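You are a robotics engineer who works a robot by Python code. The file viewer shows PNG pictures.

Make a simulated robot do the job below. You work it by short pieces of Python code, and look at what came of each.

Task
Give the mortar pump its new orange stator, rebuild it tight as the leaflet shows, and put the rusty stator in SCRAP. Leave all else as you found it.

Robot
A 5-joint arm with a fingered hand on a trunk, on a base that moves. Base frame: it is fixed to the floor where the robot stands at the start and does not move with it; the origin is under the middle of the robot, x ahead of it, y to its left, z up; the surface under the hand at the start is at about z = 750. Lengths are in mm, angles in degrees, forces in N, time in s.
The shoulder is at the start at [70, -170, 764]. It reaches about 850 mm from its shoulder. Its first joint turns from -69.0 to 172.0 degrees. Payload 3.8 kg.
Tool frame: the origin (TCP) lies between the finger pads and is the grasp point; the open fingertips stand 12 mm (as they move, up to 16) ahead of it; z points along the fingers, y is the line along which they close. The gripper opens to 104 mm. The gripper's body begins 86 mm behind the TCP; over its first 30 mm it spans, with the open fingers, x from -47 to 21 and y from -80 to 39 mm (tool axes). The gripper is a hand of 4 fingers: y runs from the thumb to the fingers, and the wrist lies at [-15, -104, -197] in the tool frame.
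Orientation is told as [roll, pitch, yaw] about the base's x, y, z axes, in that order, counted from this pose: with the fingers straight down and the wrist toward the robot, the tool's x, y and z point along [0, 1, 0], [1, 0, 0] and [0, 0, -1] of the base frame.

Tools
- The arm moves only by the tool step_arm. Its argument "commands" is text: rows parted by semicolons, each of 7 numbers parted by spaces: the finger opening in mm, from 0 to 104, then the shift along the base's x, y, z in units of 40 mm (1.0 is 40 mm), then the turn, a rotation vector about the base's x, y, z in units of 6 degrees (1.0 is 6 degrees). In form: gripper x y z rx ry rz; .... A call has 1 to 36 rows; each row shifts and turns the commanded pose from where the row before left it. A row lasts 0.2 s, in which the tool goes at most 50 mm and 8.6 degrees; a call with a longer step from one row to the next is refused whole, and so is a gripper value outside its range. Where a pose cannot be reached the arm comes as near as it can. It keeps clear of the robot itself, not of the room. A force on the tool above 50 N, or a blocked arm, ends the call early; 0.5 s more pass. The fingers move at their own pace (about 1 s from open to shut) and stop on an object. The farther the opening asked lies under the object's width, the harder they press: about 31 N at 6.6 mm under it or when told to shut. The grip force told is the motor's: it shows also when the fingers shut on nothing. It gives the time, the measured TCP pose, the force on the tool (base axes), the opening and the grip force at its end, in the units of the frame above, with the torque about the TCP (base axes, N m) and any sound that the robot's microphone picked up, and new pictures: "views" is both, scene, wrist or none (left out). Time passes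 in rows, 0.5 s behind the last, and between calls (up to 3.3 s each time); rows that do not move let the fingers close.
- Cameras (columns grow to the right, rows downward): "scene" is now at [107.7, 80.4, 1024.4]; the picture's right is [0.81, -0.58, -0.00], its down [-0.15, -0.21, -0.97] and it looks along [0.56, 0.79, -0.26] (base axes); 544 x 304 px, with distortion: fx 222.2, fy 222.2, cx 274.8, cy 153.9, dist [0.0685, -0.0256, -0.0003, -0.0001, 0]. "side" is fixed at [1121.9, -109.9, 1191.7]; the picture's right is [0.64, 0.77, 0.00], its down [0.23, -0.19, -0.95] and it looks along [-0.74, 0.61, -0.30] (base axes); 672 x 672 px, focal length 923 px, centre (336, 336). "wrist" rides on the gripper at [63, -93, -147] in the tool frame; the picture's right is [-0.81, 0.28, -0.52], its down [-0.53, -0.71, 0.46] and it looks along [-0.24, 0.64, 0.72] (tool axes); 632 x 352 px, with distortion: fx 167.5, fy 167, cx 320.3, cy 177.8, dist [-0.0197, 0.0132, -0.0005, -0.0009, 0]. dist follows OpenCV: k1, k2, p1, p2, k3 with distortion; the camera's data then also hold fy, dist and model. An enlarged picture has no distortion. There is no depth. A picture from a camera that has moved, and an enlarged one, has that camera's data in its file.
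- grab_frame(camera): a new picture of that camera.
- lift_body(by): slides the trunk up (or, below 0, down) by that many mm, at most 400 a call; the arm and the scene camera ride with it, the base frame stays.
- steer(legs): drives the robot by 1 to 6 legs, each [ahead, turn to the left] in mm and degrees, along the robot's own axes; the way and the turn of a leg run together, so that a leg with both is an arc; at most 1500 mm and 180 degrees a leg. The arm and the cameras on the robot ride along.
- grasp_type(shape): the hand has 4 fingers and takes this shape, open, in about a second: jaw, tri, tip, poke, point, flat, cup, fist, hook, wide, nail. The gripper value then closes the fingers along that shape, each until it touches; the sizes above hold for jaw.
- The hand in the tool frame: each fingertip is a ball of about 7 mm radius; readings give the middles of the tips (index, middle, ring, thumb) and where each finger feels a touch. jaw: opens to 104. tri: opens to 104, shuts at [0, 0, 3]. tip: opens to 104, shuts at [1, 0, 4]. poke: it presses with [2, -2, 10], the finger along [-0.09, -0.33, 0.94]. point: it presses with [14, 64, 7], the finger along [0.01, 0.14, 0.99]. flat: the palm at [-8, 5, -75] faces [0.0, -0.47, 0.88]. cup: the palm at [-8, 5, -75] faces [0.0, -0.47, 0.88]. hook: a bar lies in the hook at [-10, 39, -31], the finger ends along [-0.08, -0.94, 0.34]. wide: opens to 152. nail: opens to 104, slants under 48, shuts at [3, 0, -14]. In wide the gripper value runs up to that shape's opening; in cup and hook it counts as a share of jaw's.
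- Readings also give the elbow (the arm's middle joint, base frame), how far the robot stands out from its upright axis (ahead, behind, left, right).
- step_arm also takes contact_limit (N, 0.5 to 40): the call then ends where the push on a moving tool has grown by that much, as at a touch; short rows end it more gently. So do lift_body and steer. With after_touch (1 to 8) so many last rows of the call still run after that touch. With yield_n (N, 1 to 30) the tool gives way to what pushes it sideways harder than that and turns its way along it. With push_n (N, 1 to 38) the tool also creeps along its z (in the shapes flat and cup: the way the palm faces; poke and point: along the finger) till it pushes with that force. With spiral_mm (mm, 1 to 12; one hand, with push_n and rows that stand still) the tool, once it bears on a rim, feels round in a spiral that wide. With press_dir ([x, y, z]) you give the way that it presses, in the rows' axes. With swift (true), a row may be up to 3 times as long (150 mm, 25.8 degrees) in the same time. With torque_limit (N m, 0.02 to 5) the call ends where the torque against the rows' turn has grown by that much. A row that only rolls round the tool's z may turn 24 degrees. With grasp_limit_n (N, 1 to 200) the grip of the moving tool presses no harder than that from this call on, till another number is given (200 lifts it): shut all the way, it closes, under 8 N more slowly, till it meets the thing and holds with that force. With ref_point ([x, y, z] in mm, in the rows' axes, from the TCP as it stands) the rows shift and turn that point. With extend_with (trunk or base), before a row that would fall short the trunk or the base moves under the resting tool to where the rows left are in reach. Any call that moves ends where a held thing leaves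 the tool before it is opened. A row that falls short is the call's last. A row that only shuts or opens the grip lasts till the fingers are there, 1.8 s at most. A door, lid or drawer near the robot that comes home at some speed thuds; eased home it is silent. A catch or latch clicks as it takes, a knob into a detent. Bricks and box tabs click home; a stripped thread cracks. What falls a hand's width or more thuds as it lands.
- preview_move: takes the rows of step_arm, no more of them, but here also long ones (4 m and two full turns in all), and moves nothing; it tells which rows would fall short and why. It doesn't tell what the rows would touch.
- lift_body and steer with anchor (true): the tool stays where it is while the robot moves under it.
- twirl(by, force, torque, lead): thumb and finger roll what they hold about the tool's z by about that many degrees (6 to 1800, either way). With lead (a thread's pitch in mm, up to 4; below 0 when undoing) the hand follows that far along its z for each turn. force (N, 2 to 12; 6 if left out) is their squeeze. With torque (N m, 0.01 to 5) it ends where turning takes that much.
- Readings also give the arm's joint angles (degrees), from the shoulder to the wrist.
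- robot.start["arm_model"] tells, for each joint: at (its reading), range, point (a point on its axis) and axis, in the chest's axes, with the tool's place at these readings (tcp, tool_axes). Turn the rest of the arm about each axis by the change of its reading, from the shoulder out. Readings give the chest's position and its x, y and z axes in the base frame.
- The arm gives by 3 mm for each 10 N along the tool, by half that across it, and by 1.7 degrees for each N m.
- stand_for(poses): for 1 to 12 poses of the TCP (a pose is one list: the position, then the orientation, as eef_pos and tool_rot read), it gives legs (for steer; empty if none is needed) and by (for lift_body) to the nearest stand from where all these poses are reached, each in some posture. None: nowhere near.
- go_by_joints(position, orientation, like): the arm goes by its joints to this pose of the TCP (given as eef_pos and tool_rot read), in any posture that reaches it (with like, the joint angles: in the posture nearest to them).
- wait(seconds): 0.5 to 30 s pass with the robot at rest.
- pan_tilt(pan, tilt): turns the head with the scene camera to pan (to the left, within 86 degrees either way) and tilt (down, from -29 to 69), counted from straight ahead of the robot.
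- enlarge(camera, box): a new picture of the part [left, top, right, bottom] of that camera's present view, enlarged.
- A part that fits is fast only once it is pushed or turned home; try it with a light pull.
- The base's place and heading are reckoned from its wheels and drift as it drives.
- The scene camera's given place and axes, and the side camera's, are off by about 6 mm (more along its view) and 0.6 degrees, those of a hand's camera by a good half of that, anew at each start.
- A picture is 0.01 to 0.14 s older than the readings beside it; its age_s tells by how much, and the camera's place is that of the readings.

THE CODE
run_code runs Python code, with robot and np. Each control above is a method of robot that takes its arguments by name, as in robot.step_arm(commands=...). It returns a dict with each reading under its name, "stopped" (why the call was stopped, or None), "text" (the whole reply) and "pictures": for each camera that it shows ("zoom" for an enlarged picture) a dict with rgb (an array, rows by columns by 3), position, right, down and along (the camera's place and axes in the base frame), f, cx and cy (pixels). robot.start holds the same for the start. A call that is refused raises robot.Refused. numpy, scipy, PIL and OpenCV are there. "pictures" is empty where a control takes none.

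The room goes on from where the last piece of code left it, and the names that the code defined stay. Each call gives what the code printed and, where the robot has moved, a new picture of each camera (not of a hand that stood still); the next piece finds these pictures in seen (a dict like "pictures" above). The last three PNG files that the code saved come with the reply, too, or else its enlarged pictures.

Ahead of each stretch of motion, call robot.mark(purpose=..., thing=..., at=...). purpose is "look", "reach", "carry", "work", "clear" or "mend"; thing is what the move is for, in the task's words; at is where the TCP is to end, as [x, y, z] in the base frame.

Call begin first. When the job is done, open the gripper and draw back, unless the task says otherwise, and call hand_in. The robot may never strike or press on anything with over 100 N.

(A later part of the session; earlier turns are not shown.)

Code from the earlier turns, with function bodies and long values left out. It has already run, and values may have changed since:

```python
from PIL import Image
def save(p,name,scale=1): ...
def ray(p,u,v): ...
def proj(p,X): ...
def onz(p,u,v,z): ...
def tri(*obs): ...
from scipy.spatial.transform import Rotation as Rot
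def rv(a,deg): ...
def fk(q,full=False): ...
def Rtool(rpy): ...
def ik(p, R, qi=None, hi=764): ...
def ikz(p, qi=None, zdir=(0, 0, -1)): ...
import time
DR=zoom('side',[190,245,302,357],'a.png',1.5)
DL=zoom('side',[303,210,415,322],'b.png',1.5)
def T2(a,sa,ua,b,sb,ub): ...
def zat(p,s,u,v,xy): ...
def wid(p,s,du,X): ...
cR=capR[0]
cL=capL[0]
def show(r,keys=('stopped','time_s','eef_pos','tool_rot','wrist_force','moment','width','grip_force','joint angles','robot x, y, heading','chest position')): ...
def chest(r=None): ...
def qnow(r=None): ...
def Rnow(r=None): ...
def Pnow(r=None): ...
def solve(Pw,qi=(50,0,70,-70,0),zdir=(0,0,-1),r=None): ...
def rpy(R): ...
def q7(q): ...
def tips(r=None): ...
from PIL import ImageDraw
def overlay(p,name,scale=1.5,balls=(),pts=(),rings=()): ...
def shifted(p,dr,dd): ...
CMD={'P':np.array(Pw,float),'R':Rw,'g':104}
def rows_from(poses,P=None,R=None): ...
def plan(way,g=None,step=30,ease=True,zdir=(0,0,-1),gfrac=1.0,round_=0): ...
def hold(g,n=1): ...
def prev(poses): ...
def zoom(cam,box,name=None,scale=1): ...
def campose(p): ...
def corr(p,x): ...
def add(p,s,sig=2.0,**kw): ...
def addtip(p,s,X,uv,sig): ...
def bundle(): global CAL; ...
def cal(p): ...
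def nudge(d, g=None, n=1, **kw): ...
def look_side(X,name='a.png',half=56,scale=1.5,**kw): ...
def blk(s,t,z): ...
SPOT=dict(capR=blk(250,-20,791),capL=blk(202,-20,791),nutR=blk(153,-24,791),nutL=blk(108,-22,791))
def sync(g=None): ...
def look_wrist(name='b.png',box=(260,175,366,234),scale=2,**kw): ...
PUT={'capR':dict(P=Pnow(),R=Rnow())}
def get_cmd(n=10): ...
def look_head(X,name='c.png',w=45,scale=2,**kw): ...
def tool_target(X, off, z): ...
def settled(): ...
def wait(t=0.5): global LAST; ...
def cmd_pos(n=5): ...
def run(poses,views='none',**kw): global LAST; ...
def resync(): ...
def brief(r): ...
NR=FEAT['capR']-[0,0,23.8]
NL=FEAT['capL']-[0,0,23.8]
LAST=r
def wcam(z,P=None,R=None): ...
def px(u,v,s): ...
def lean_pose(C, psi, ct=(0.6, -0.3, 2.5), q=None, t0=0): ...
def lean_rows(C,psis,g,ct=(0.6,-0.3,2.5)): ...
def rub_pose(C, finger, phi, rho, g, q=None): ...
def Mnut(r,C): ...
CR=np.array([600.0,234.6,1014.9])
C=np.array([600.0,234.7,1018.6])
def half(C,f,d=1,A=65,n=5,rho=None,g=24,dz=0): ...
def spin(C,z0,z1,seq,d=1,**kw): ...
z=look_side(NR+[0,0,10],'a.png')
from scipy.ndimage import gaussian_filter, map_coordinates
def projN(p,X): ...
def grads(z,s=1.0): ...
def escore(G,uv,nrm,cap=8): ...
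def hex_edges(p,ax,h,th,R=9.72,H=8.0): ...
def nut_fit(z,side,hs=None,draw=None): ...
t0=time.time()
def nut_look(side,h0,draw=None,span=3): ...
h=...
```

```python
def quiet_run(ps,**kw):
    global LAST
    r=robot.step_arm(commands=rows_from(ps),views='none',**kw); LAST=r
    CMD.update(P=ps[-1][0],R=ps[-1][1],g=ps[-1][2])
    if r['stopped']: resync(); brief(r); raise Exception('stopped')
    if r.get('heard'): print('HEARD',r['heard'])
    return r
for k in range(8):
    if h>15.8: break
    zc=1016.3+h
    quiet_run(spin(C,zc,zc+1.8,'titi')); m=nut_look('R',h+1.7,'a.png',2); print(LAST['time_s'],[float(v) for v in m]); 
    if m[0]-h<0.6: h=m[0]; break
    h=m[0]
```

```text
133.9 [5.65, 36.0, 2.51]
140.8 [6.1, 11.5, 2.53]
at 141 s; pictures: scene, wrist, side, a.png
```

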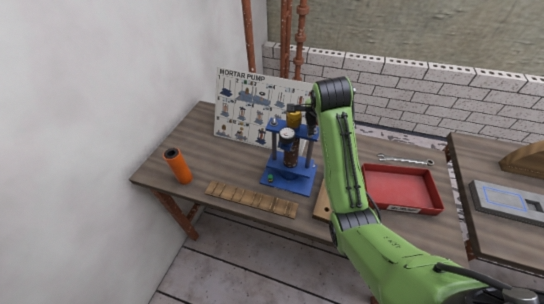

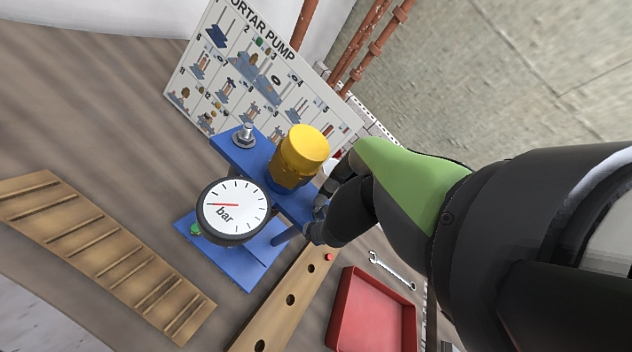

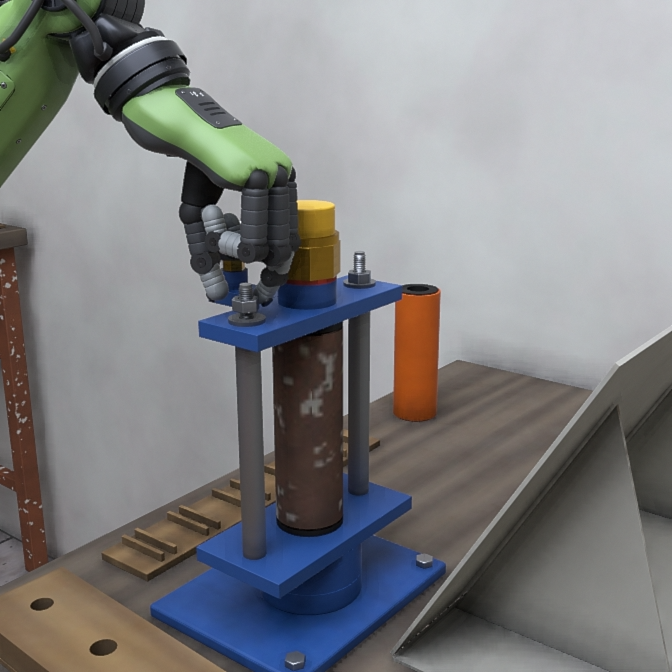

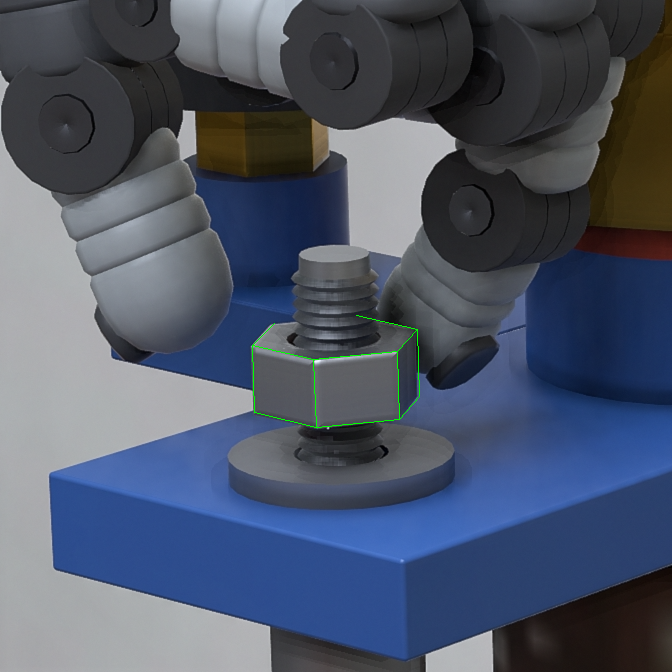

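```python
for k in range(8):
    if h>15.6: break
    zc=1014.7+h
    quiet_run(spin(C,zc,zc+1.8,'titi')); m=nut_look('R',h+1.7,'a.png',2); print(LAST['time_s'],[float(v) for v in m]); 
    if m[0]-h<1.0: h=m[0]; break
    h=m[0]
```

```text
147.9 [6.1, 14.5, 2.56]
at 148 s; pictures: scene, wrist, side, a.png
```

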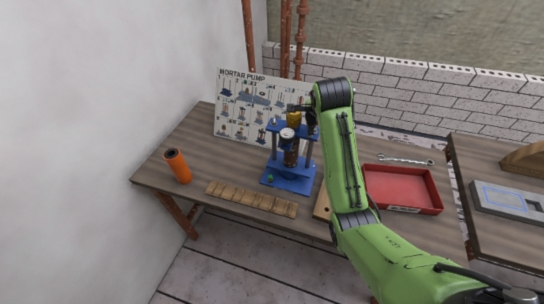

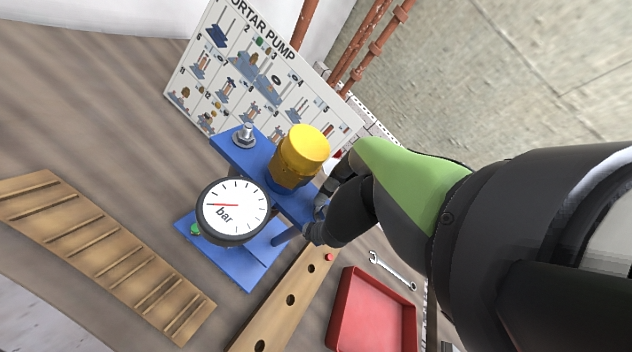

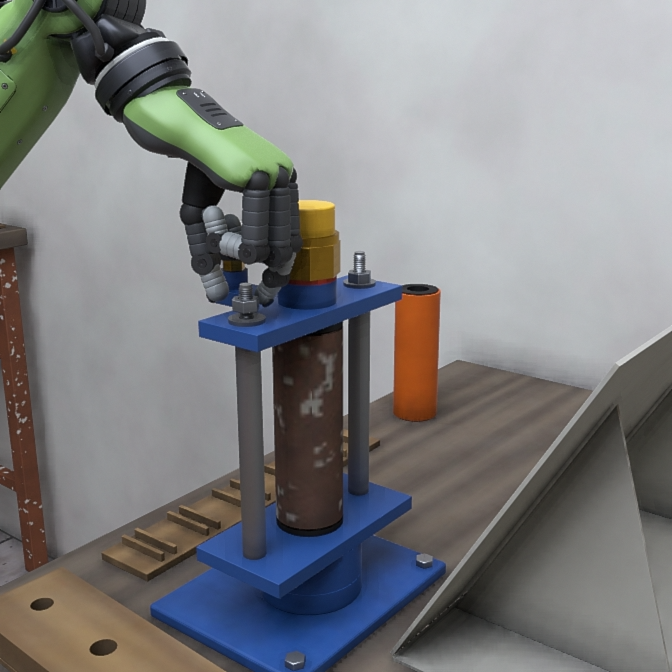

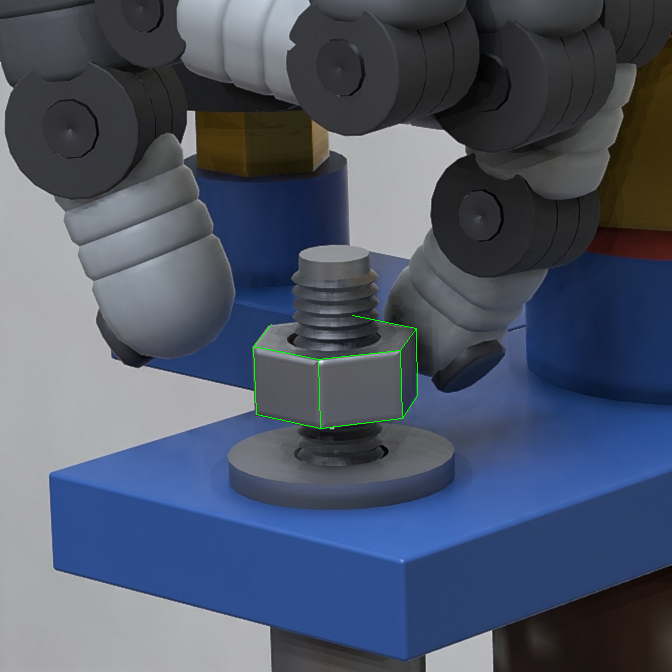

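```python
G=tool_target([600.0,234.7],(0.6,-0.3),1022.6)
ps=[rub_pose([600,234.7,1022.6],'i',30,19,24)]; q,Rn,e=solve(G,qnow()); ps+=[(G,Rn,26)]
r=run(ps)
r=run(hold(0),grasp_limit_n=6)
r=run(nudge([0,0,4],n=3))
m=nut_look('R',8,'a.png',3.5); print(m)
```

```text
t 148.7 stop:  | P [600.5, 234.4, 1023.2] cmd [ 600.5  234.3 1022.6] rot [0.0, 0.0, 26.2] F [-0.1, -0.7, 0.3] M [0.02, 0.03, 0.01] w 25.4 gf 0.0 tips [-0.4, 20.7, 3.7] [0.1, -20.3, 2.5] {}
t 150.0 stop:  | P [600.3, 234.1, 1023.1] cmd [ 600.5  234.3 1022.6] rot [-0.1, 0.0, 26.2] F [-2.0, -0.9, 0.4] M [0.03, -0.01, 0.0] w 14.6 gf 6.1 tips [1.3, 14.1, 3.9] [-0.7, -13.5, 2.9] {'mean force': [-0.65, -0.26, 0.13], 'touch': [[0.2, 8.6, 3.6], None, None, [1.4, -7.8, 3.1]]}
t 150.9 stop:  | P [602.1, 233.4, 1026.3] cmd [ 600.5  234.3 1026.6] rot [-0.1, 0.0, 26.2] F [-2.7, -1.5, -0.7] M [-0.05, 0.02, -0.02] w 14.3 gf 6.3 tips [0.2, 13.9, 3.6] [-0.7, -13.5, 2.9] {'touch': [[0.4, 9.5, 4.0], None, None, [1.3, -10.0, 3.2]]}
(np.float64(9.3), np.float64(8.0), np.float64(2.13))
at 151 s; pictures: scene, wrist, side, a.png
```

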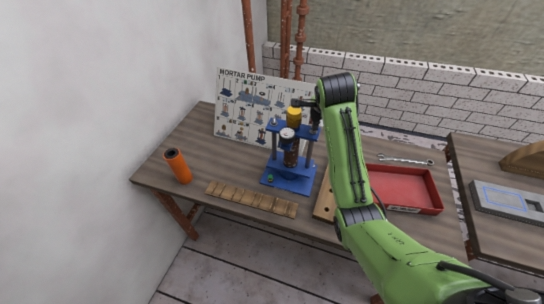

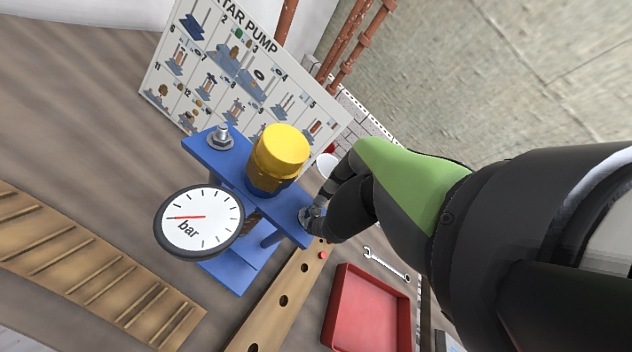

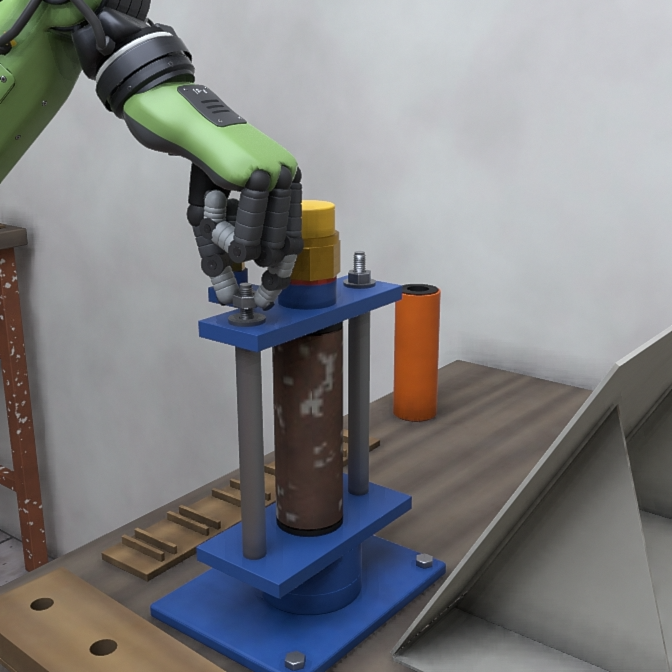

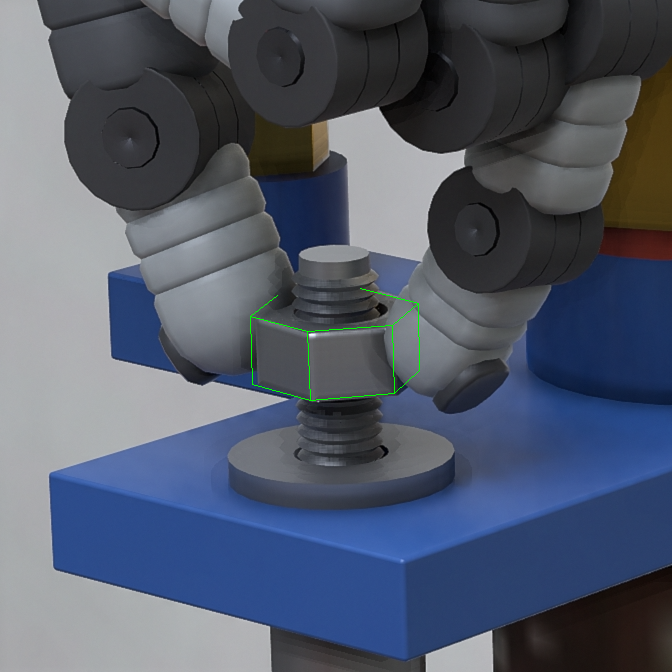

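```python
robot.mark(purpose='carry',thing='nut of the right tie rod',at=SPOT['nutR'].round().tolist())
r=run(nudge([-0.9,-0.4,1],n=1)); r=run(nudge([0,0,20],n=4))
z=look_side(NR+[0,0,22],'a.png',scale=1); zw=look_wrist('b.png',box=(270,185,346,227),scale=1.3); VN={'side':z,'wrist':zw,'cmd':CMD['P'].copy()}
```

```text
t 151.4 stop:  | P [601.7, 233.8, 1027.1] cmd [ 599.6  233.9 1027.6] rot [-0.1, 0.0, 26.2] F [-2.0, -0.4, -0.4] M [0.02, 0.02, -0.03] w 14.3 gf 6.2 tips [0.2, 13.9, 3.6] [-0.7, -13.5, 2.9] {'touch': [[0.0, 9.2, 3.9], None, None, [0.8, -8.4, 2.9]]}
t 152.9 stop:  | P [601.4, 234.3, 1047.0] cmd [ 599.6  233.9 1047.6] rot [-0.2, -0.1, 26.1] F [-0.3, -0.3, 0.8] M [-0.02, 0.01, 0.01] w 13.3 gf 6.1 tips [0.8, 15.4, 3.0] [0.1, -13.0, 2.7] {'touch': [[0.3, 9.5, 3.3], None, None, [1.3, -6.9, 2.4]]}
at 153 s; pictures: scene, wrist, side, a.png, b.png
```

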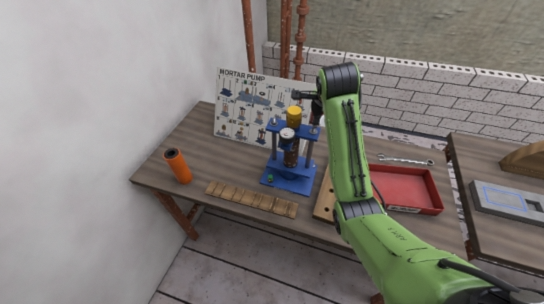

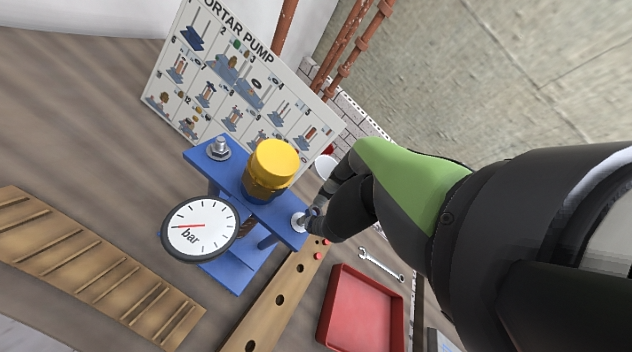

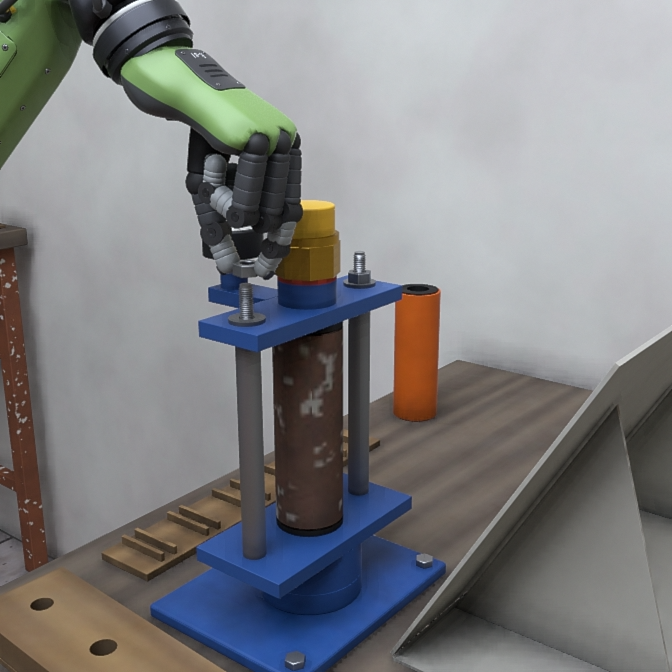

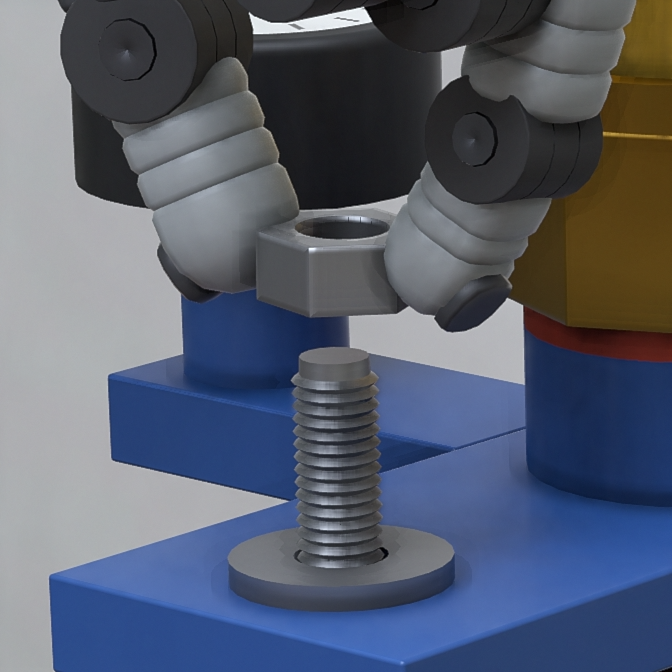

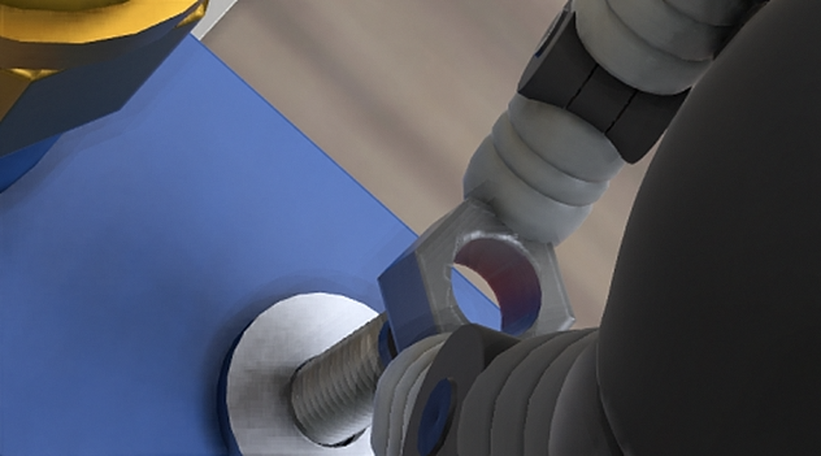

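```python
S=SPOT['nutR']
ps=plan([CMD['P']+[3,-10,8],[635,140,1030],S+[-2,-4,70],S+[0,0,6]],step=38,round_=45)
r=run(ps)
r=run(nudge([0,0,-11],n=9),contact_limit=2.0)
z=look_wrist('b.png',box=(270,185,346,227),scale=1.3)
```

```text
t 156.3 stop:  | P [657.4, 108.2, 796.7] cmd [655.5 107.9 797. ] rot [0.0, 0.2, 7.7] F [0.0, -0.5, -0.3] M [0.02, -0.02, 0.02] w 14.2 gf 6.0 tips [0.7, 13.7, 3.4] [0.4, -13.7, 2.6] {'touch': [[-0.5, 9.1, 4.1], None, None, [1.5, -8.3, 2.7]]}
t 158.1 stop: stopped in row 6: the force on the tool changed by as much as was asked; the commanded pos | P [656.6, 108.9, 791.8] cmd [656.6 108.1 792.1] rot [0.0, -0.2, 8.1] F [-1.1, -0.6, 1.3] M [-0.02, -0.03, 0.02] w 12.4 gf 5.4 tips [0.3, 13.8, 4.0] [1.3, -12.4, 2.9] {'touch': [[0.5, 10.7, 3.3], None, None, [2.2, -9.2, 4.0]]}
at 158 s; pictures: scene, wrist, side, b.png
```

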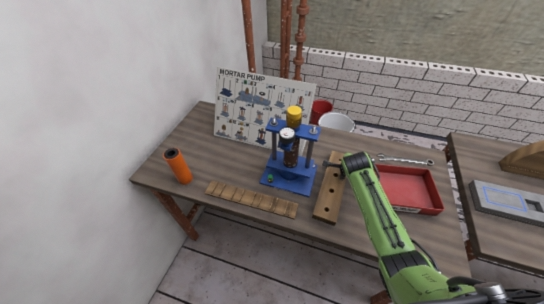

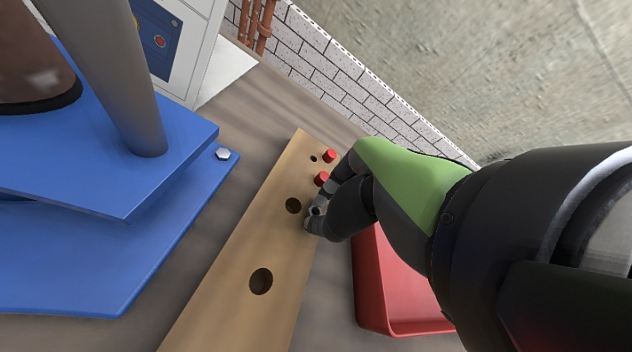

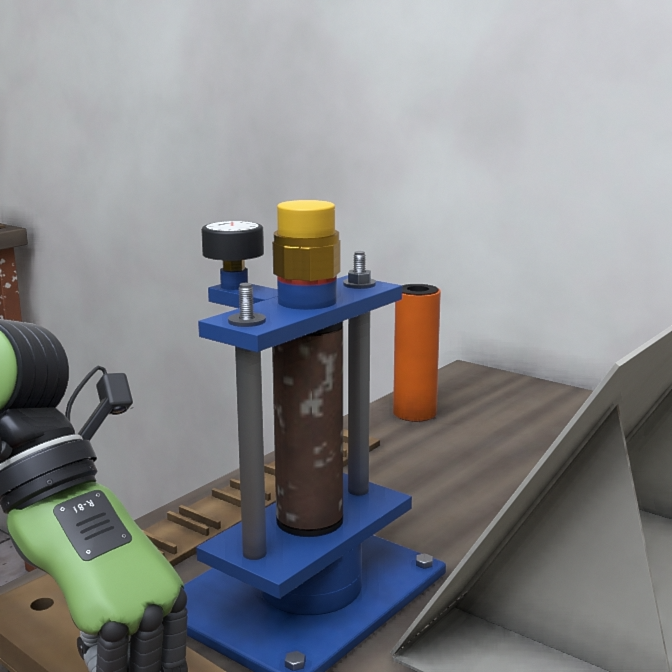

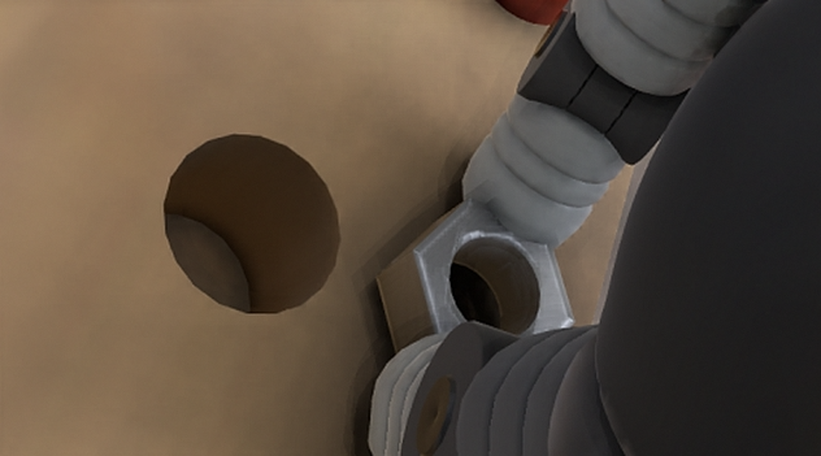

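```python
PUT['nutR']=dict(cmd=CMD['P'].copy(),P=Pnow(),R=Rnow())
robot.mark(purpose='clear',thing='nut of the right tie rod',at=(CMD['P']+[0,0,22]).round().tolist())
r=run(hold(26)+nudge([0,0,20],g=26,n=2))
PUT['nutR']['view']=look_wrist('c.png',box=(240,190,346,249),scale=1)
robot.mark(purpose='reach',thing='nut on the left tie rod',at=[571,361,1017])
RODL=np.array([571.1,361.3,0])
ps=plan([CMD['P']+[-2,-4,50],[635,135,1050],[608,240,1116],[575,350,1106],RODL+[0,0,1080],RODL+[0,0,1020]],g=28,step=38,round_=45)
r=run(ps)
z=look_side(NL+[0,0,10],'a.png',scale=1); zw=look_wrist('b.png',box=(270,180,346,222),scale=1.3); print(nut_fit(z,'L',np.arange(-1,2,.2)))
```

```text
t 159.8 stop:  | P [655.7, 107.7, 812.4] cmd [656.6 108.1 812.1] rot [0.1, -0.2, 7.0] F [0.6, -0.1, -0.5] M [-0.02, -0.01, -0.03] w 25.8 gf 0.0 tips [0.1, 19.2, 4.0] [-0.3, -20.2, 3.4] {}
t 164.3 stop:  | P [570.1, 362.2, 1020.1] cmd [ 571.1  361.3 1020. ] rot [-0.1, 0.6, 48.1] F [0.5, 0.6, -0.3] M [0.0, 0.01, -0.05] w 27.0 gf 0.0 tips [0.3, 20.6, 4.6] [-0.1, -22.2, 3.1] {}
(np.float64(-0.2), np.float64(13.0), np.float64(2.76))
at 164 s; pictures: scene, wrist, side, c.png, a.png, b.png
```

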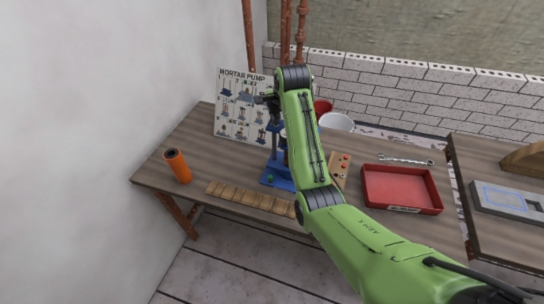

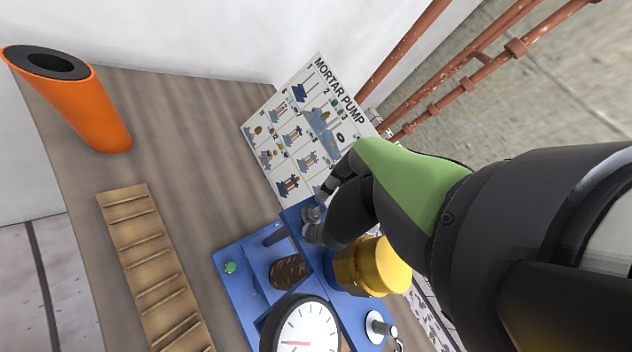

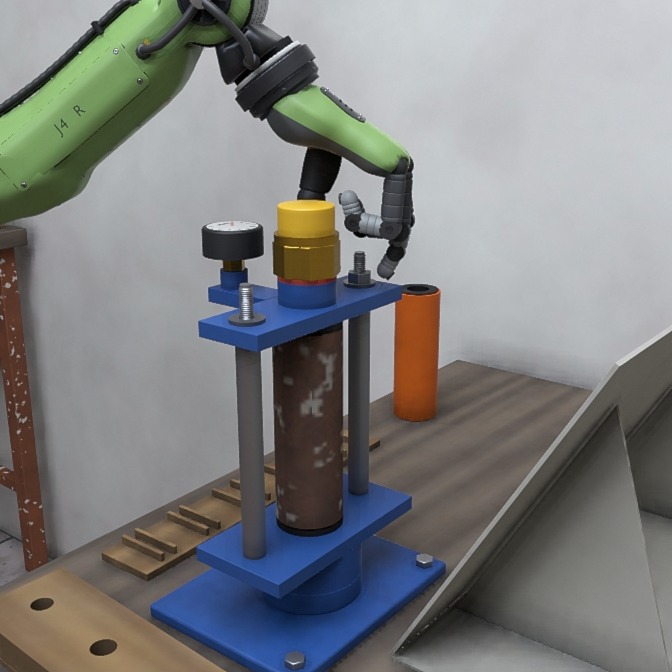

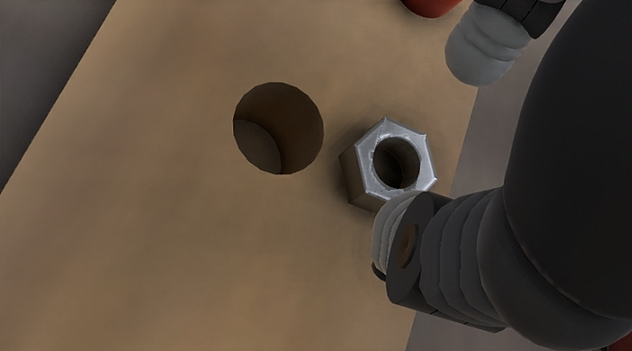

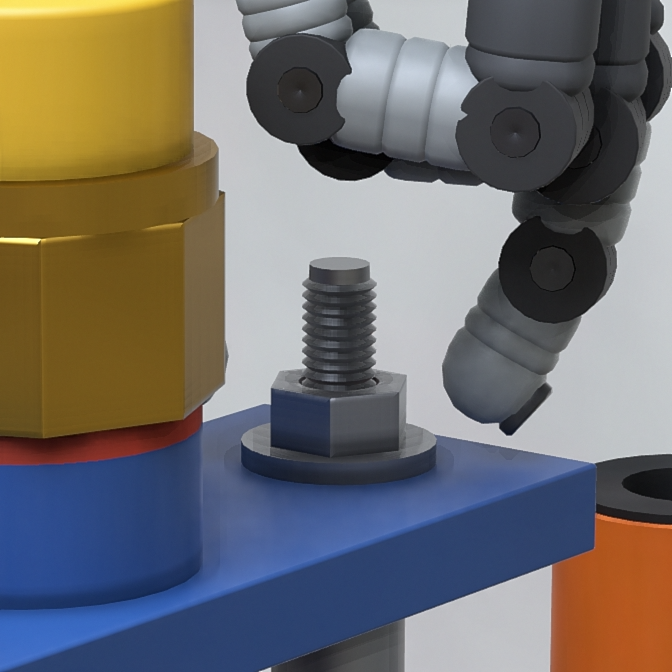

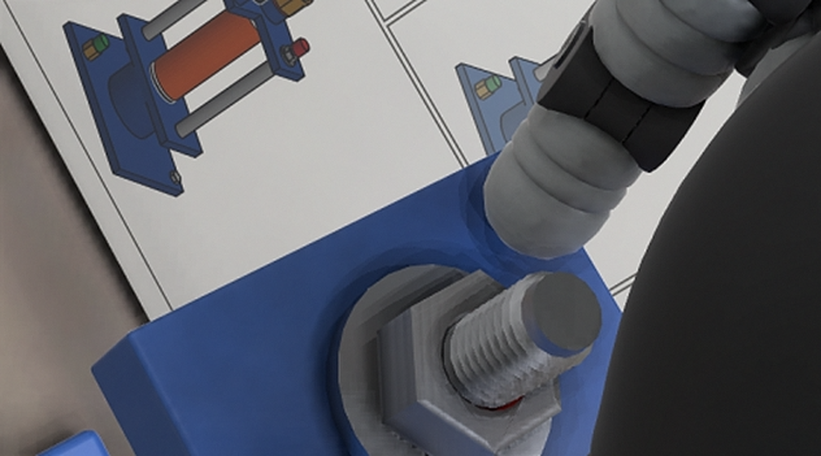

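```python
Xt=onz(wcam(zw),*px(563,310,1.3),-13.1); print('rod in tool',Xt)
CMD['R']=Rnow()
CLc=CMD['P']+CMD['R']@np.array([Xt[0],0.3,2.5]); CLc[2]=1016.0; print(CLc)
robot.mark(purpose='work',thing='nut on the left tie rod',at=[571,361,1024])
r=run(lean_rows(CLc,[47],26))
r=run(hold(0),grasp_limit_n=10)
for psis in ([51],[56],[62,68],[74,80,85]):
    r=run(lean_rows(CLc,psis,0))
print(nut_look('L',0,'a.png',1.2))
```

```text
rod in tool [  0.2  -0.7 -13.1]
[ 571.2  361.6 1016. ]
t 164.9 stop:  | P [571.9, 360.6, 1018.5] cmd [ 571.8  361.4 1018.5] rot [0.6, -0.4, 47.1] F [0.0, 0.0, -0.2] M [0.0, -0.03, -0.04] w 25.3 gf 0.0 tips [0.2, 19.4, 4.5] [-0.2, -20.9, 2.9] {}
t 166.4 stop:  | P [571.5, 361.9, 1017.6] cmd [ 571.8  361.4 1018.5] rot [0.5, -0.3, 47.1] F [2.2, 1.1, 0.8] M [-0.01, 0.0, -0.01] w 11.6 gf 9.7 tips [1.2, 11.9, 4.3] [-0.5, -14.6, 3.4] {'mean force': [0.94, 0.66, 0.3], 'touch': [[1.6, 8.0, 4.5], None, None, [0.5, -9.3, 4.0]]}
t 167.1 stop:  | P [571.4, 362.3, 1017.5] cmd [ 571.7  361.5 1018.5] rot [-2.2, -0.1, 50.9] F [1.3, 0.0, 2.0] M [-0.01, 0.02, -0.05] w 11.7 gf 9.6 tips [1.2, 11.9, 4.3] [1.0, -14.4, 3.0] {'touch': [[1.6, 8.0, 3.7], None, None, [-0.2, -8.9, 3.6]]}
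t 167.7 stop:  | P [571.4, 362.3, 1017.7] cmd [ 571.6  361.7 1018.5] rot [-5.5, -0.1, 55.9] F [1.1, 1.6, 1.3] M [-0.04, 0.02, -0.06] w 11.7 gf 10.2 tips [1.2, 11.9, 4.3] [1.0, -14.4, 3.0] {'touch': [[1.9, 8.5, 3.5], None, None, [-0.3, -9.5, 4.1]]}
t 168.4 stop:  | P [570.7, 361.6, 1018.8] cmd [ 571.3  361.9 1018.6] rot [-14.1, -0.3, 67.9] F [1.7, 1.5, 1.1] M [0.02, 0.0, -0.01] w 11.5 gf 10.0 tips [1.2, 11.9, 4.3] [1.0, -14.4, 3.0] {'touch': [[1.6, 8.4, 4.0], None, None, [-0.3, -8.9, 4.1]]}
t 169.4 stop:  | P [570.0, 362.2, 1018.1] cmd [ 570.5  362.  1018.5] rot [-29.9, -0.1, 85.0] F [0.2, 1.1, 2.4] M [0.0, 0.0, 0.01] w 11.6 gf 9.9 tips [1.2, 11.9, 4.3] [-0.2, -13.6, 2.2] {'touch': [[0.6, 8.4, 4.0], None, None, [1.2, -8.7, 4.2]]}
(np.float64(-0.1), np.float64(51.0), np.float64(2.35))
at 169 s; pictures: scene, wrist, side, a.png
```

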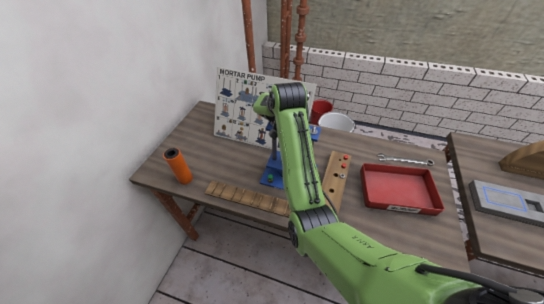

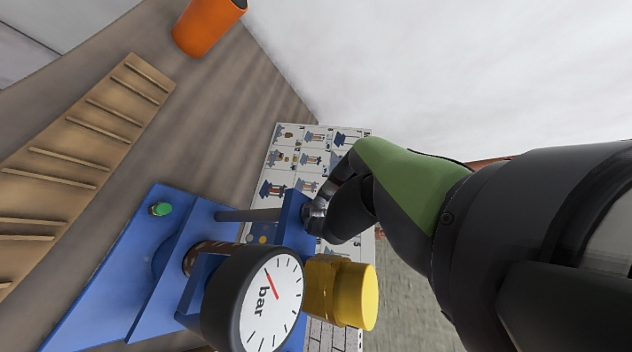

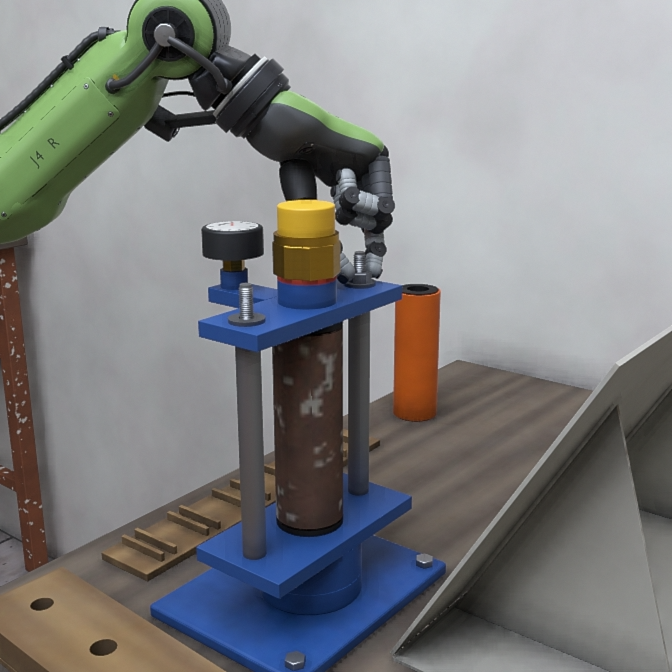

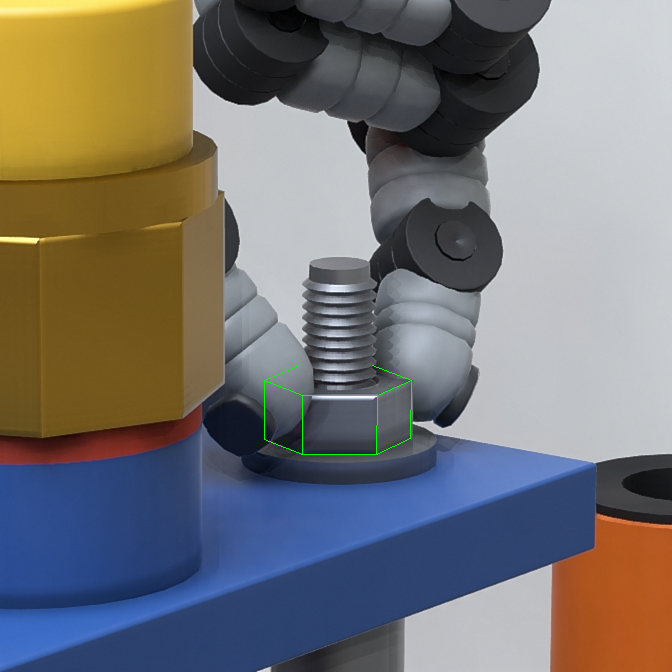

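```python
def rubL(C,f,phi,rho,g=24,psi=56):
    tip=(0.3,g/2+6.7,2.5) if f=='i' else (0.0,-(g/2+7.6),2.5); s=1 if f=='i' else -1
    a=np.radians(psi+phi); W=np.array(C,float)+s*rho*np.array([np.cos(a),np.sin(a),0])-[0,0,2.5]
    P_,R_,t,q,e=lean_pose(W,psi,tip); assert e<0.5
    return (P_,R_,g)
def spinL(C,z0,z1,seq,d=1,psi=56):
    ps=[]; n=len(seq)
    for k,f in enumerate(seq):
        za,zb=z0+(z1-z0)*k/n,z0+(z1-z0)*(k+1)/n; rho=10.3 if f=='i' else 10.8
        ph=np.linspace(-20,75,5) if f=='i' else np.linspace(-65,65,6)
        if d<0: ph=ph[::-1]
        zz=np.linspace(za,zb,len(ph))
        ps+=[rubL([C[0],C[1],za],f,ph[0],17.5,psi=psi)]+[rubL([C[0],C[1],z_],f,p,rho,psi=psi) for p,z_ in zip(ph,zz)]+[rubL([C[0],C[1],zb],f,ph[-1],17.5,psi=psi)]
    return ps
CLr=np.array([571.6,362.2,1018.3]); CLc=np.array([571.5,362.0,1016.2])
r=run(lean_rows(CLc,[85,85,79,73,67,61,56],24)+[rubL(CLr,'t',0,19),rubL(CLr,'t',-35,19)],grasp_limit_n=200)
h=-0.1
for k in range(2):
    r=run(spinL(CLr,1018.3,1018.4,'ti')); m=nut_look('L',h+.5,'a.png',1.2); print([float(v) for v in m])
    if m[0]-h<0.2: break
    h=m[0]
```

```text
Traceback (most recent call last):
  File "code55", line 17, in <module>
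    r=run(lean_rows(CLc,[85,85,79,73,67,61,56],24)+[rubL(CLr,'t',0,19),rubL(CLr,'t',-35,19)],grasp_limit_n=200)
  File "code35", line 5, in run
    r=robot.step_arm(commands=rows_from(poses),views=views,**kw); LAST=r
Refused: row 3 steps farther than a row can; nothing moved
at 169 s; pictures: scene, wrist, side
```

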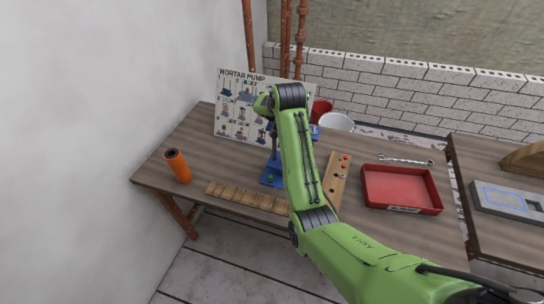

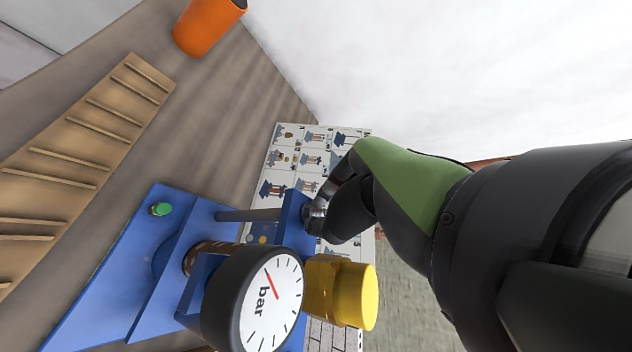

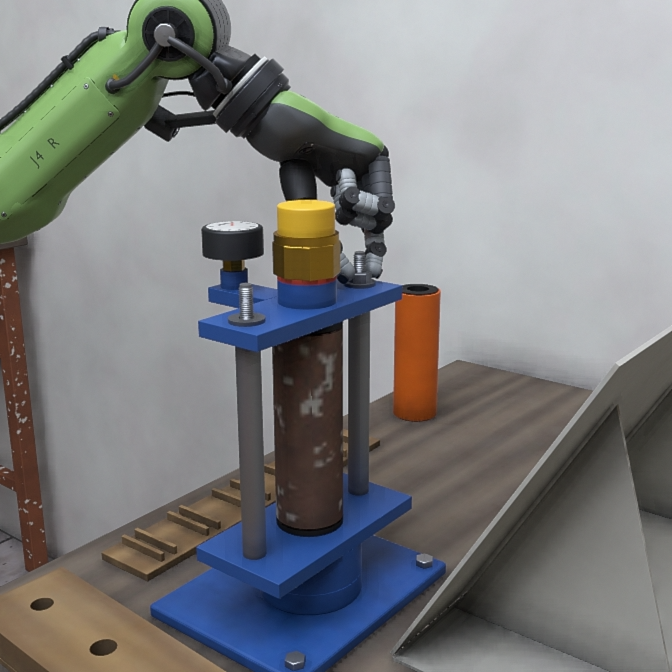

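```python
r=run(lean_rows(CLc,[85,85,80.5,75.5,70,63,56.5],24)+[rubL(CLr,'t',0,19),rubL(CLr,'t',-35,19)],grasp_limit_n=200)
h=-0.1
for k in range(2):
    r=run(spinL(CLr,1018.3,1018.4,'ti')); m=nut_look('L',h+.5,'a.png',1.2); print([float(v) for v in m])
    if m[0]-h<0.2: break
    h=m[0]
```

```text
Traceback (most recent call last):
  File "code56", line 2, in <module>
    r=run(lean_rows(CLc,[85,85,80.5,75.5,70,63,56.5],24)+[rubL(CLr,'t',0,19),rubL(CLr,'t',-35,19)],grasp_limit_n=200)
  File "code35", line 5, in run
    r=robot.step_arm(commands=rows_from(poses),views=views,**kw); LAST=r
Refused: row 6 steps farther than a row can; nothing moved
at 169 s; pictures: scene, wrist, side
```

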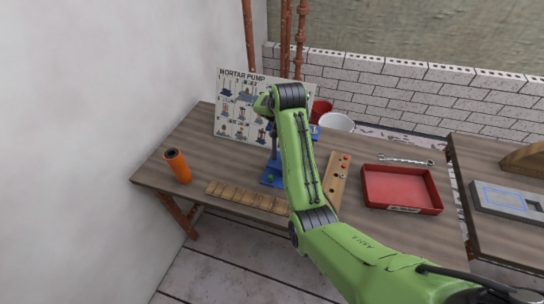

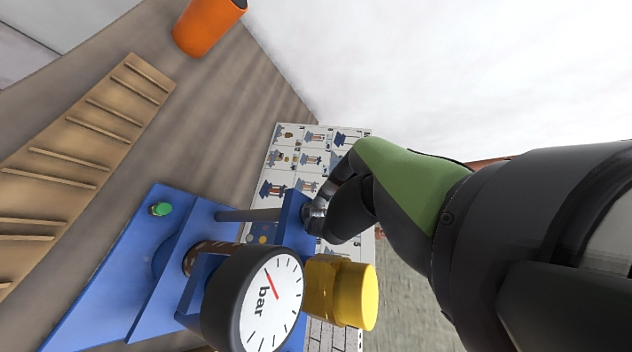

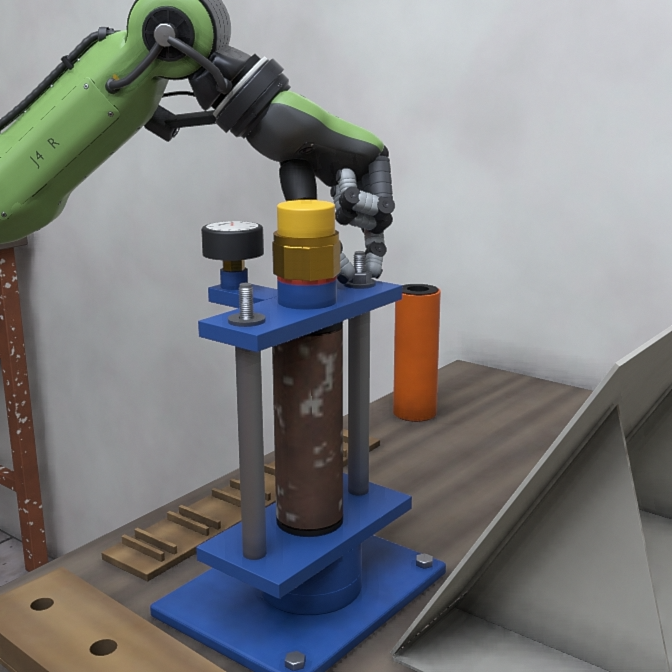

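```python
def rows_from(poses,P=None,R=None):
    P=CMD['P'] if P is None else P; R=CMD['R'] if R is None else R; out=[]
    for Pn,Rn,g in poses:
        d=(Pn-P); w=np.degrees(Rot.from_matrix(Rn@R.T).as_rotvec())
        n=int(max(1,np.ceil(np.linalg.norm(d)/49.5),np.ceil(np.linalg.norm(w)/8.5)))
        out+=[f'{g:.2f} '+' '.join(f'{v:.5f}' for v in np.r_[d/40/n,w/6/n])]*n; P,R=Pn,Rn
    return '; '.join(out)
r=run(lean_rows(CLc,[85,85,80.5,75.5,70,64,58],24)+[rubL(CLr,'t',0,19),rubL(CLr,'t',-35,19)],grasp_limit_n=200)
h=-0.1
for k in range(2):
    r=run(spinL(CLr,1018.3,1018.4,'ti')); m=nut_look('L',h+.5,'a.png',1.2); print([float(v) for v in m])
    if m[0]-h<0.2: break
    h=m[0]
```

```text
t 171.7 stop:  | P [567.4, 372.0, 1018.4] cmd [ 564.7  371.7 1018.3] rot [-4.2, -0.4, 55.8] F [0.1, 0.0, -1.0] M [0.0, -0.01, 0.0] w 23.2 gf 0.0 tips [0.5, 20.0, 5.0] [0.1, -19.6, 3.0] {}
t 175.2 stop:  | P [551.1, 359.7, 1017.7] cmd [ 549.8  359.8 1018.4] rot [-3.9, -0.1, 56.0] F [-0.4, 0.2, 1.0] M [-0.01, -0.01, -0.01] w 22.6 gf 0.1 tips [1.3, 15.1, 4.0] [0.0, -20.3, 3.1] {}
[0.45, 6.0, 2.8]
t 178.7 stop:  | P [550.2, 358.9, 1018.4] cmd [ 549.8  359.8 1018.4] rot [-3.8, -0.1, 56.0] F [-0.5, 0.5, 0.9] M [0.0, -0.02, 0.0] w 25.0 gf 0.0 tips [1.4, 14.8, 2.7] [0.2, -20.1, 2.3] {}
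[1.25, 10.5, 2.77]
at 179 s; pictures: scene, wrist, side, a.png
```

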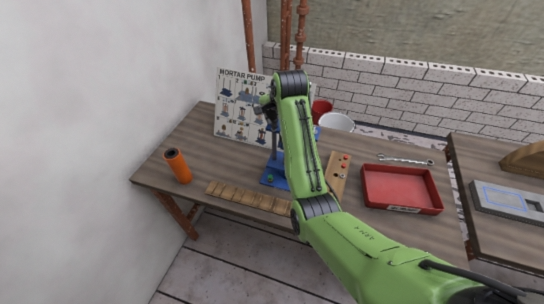

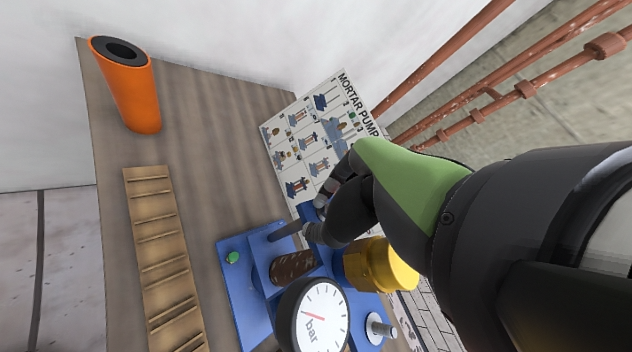

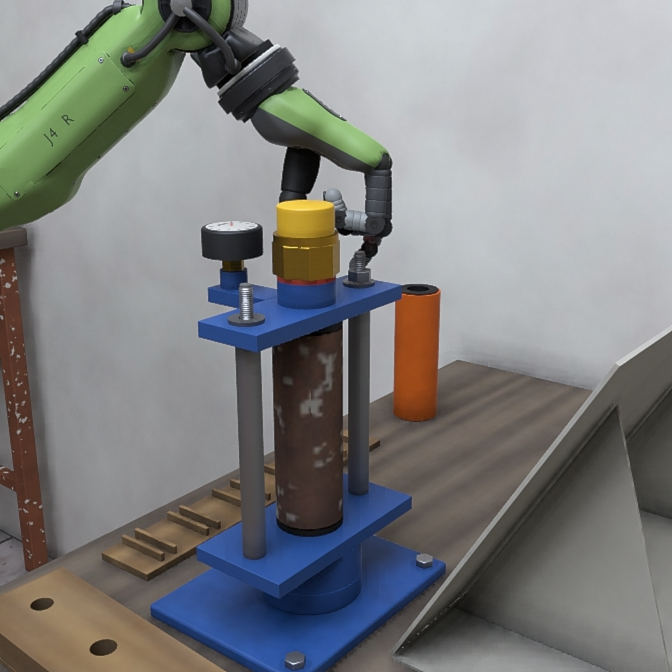

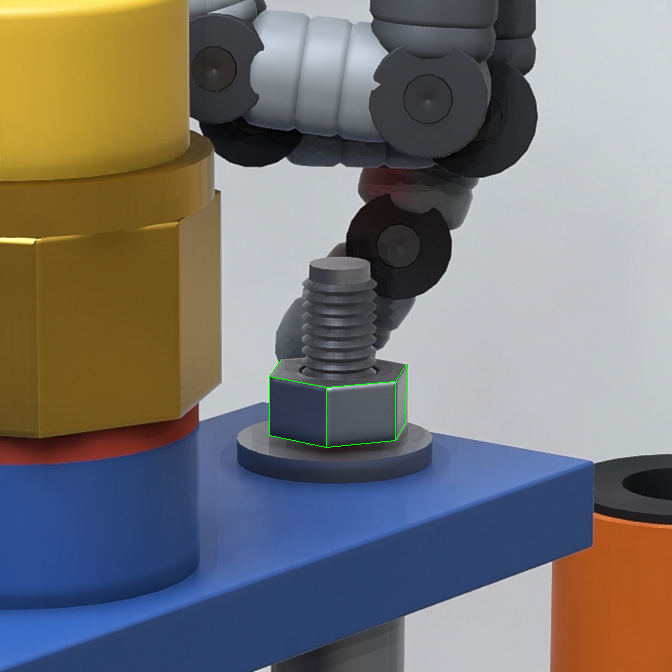

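```python
for k in range(6):
    if h>5.62: break
    seq='titi' if h<4.6 else 'ti'; d=0.4*len(seq)
    quiet_run(spinL(CLr,max(1018.3,1016.1+h),max(1018.3,1016.1+min(h+d,5.8)),seq)); m=nut_look('L',h+d,'a.png',1.8); print(LAST['time_s'],[float(v) for v in m])
    if m[0]-h<0.15: h=m[0]; break
    h=m[0]
```

```text
185.2 [2.75, 7.0, 2.78]
191.7 [3.95, 9.5, 2.81]
198.2 [5.6, 16.5, 2.8]
201.7 [5.8, 51.5, 2.83]
at 202 s; pictures: scene, wrist, side, a.png
```

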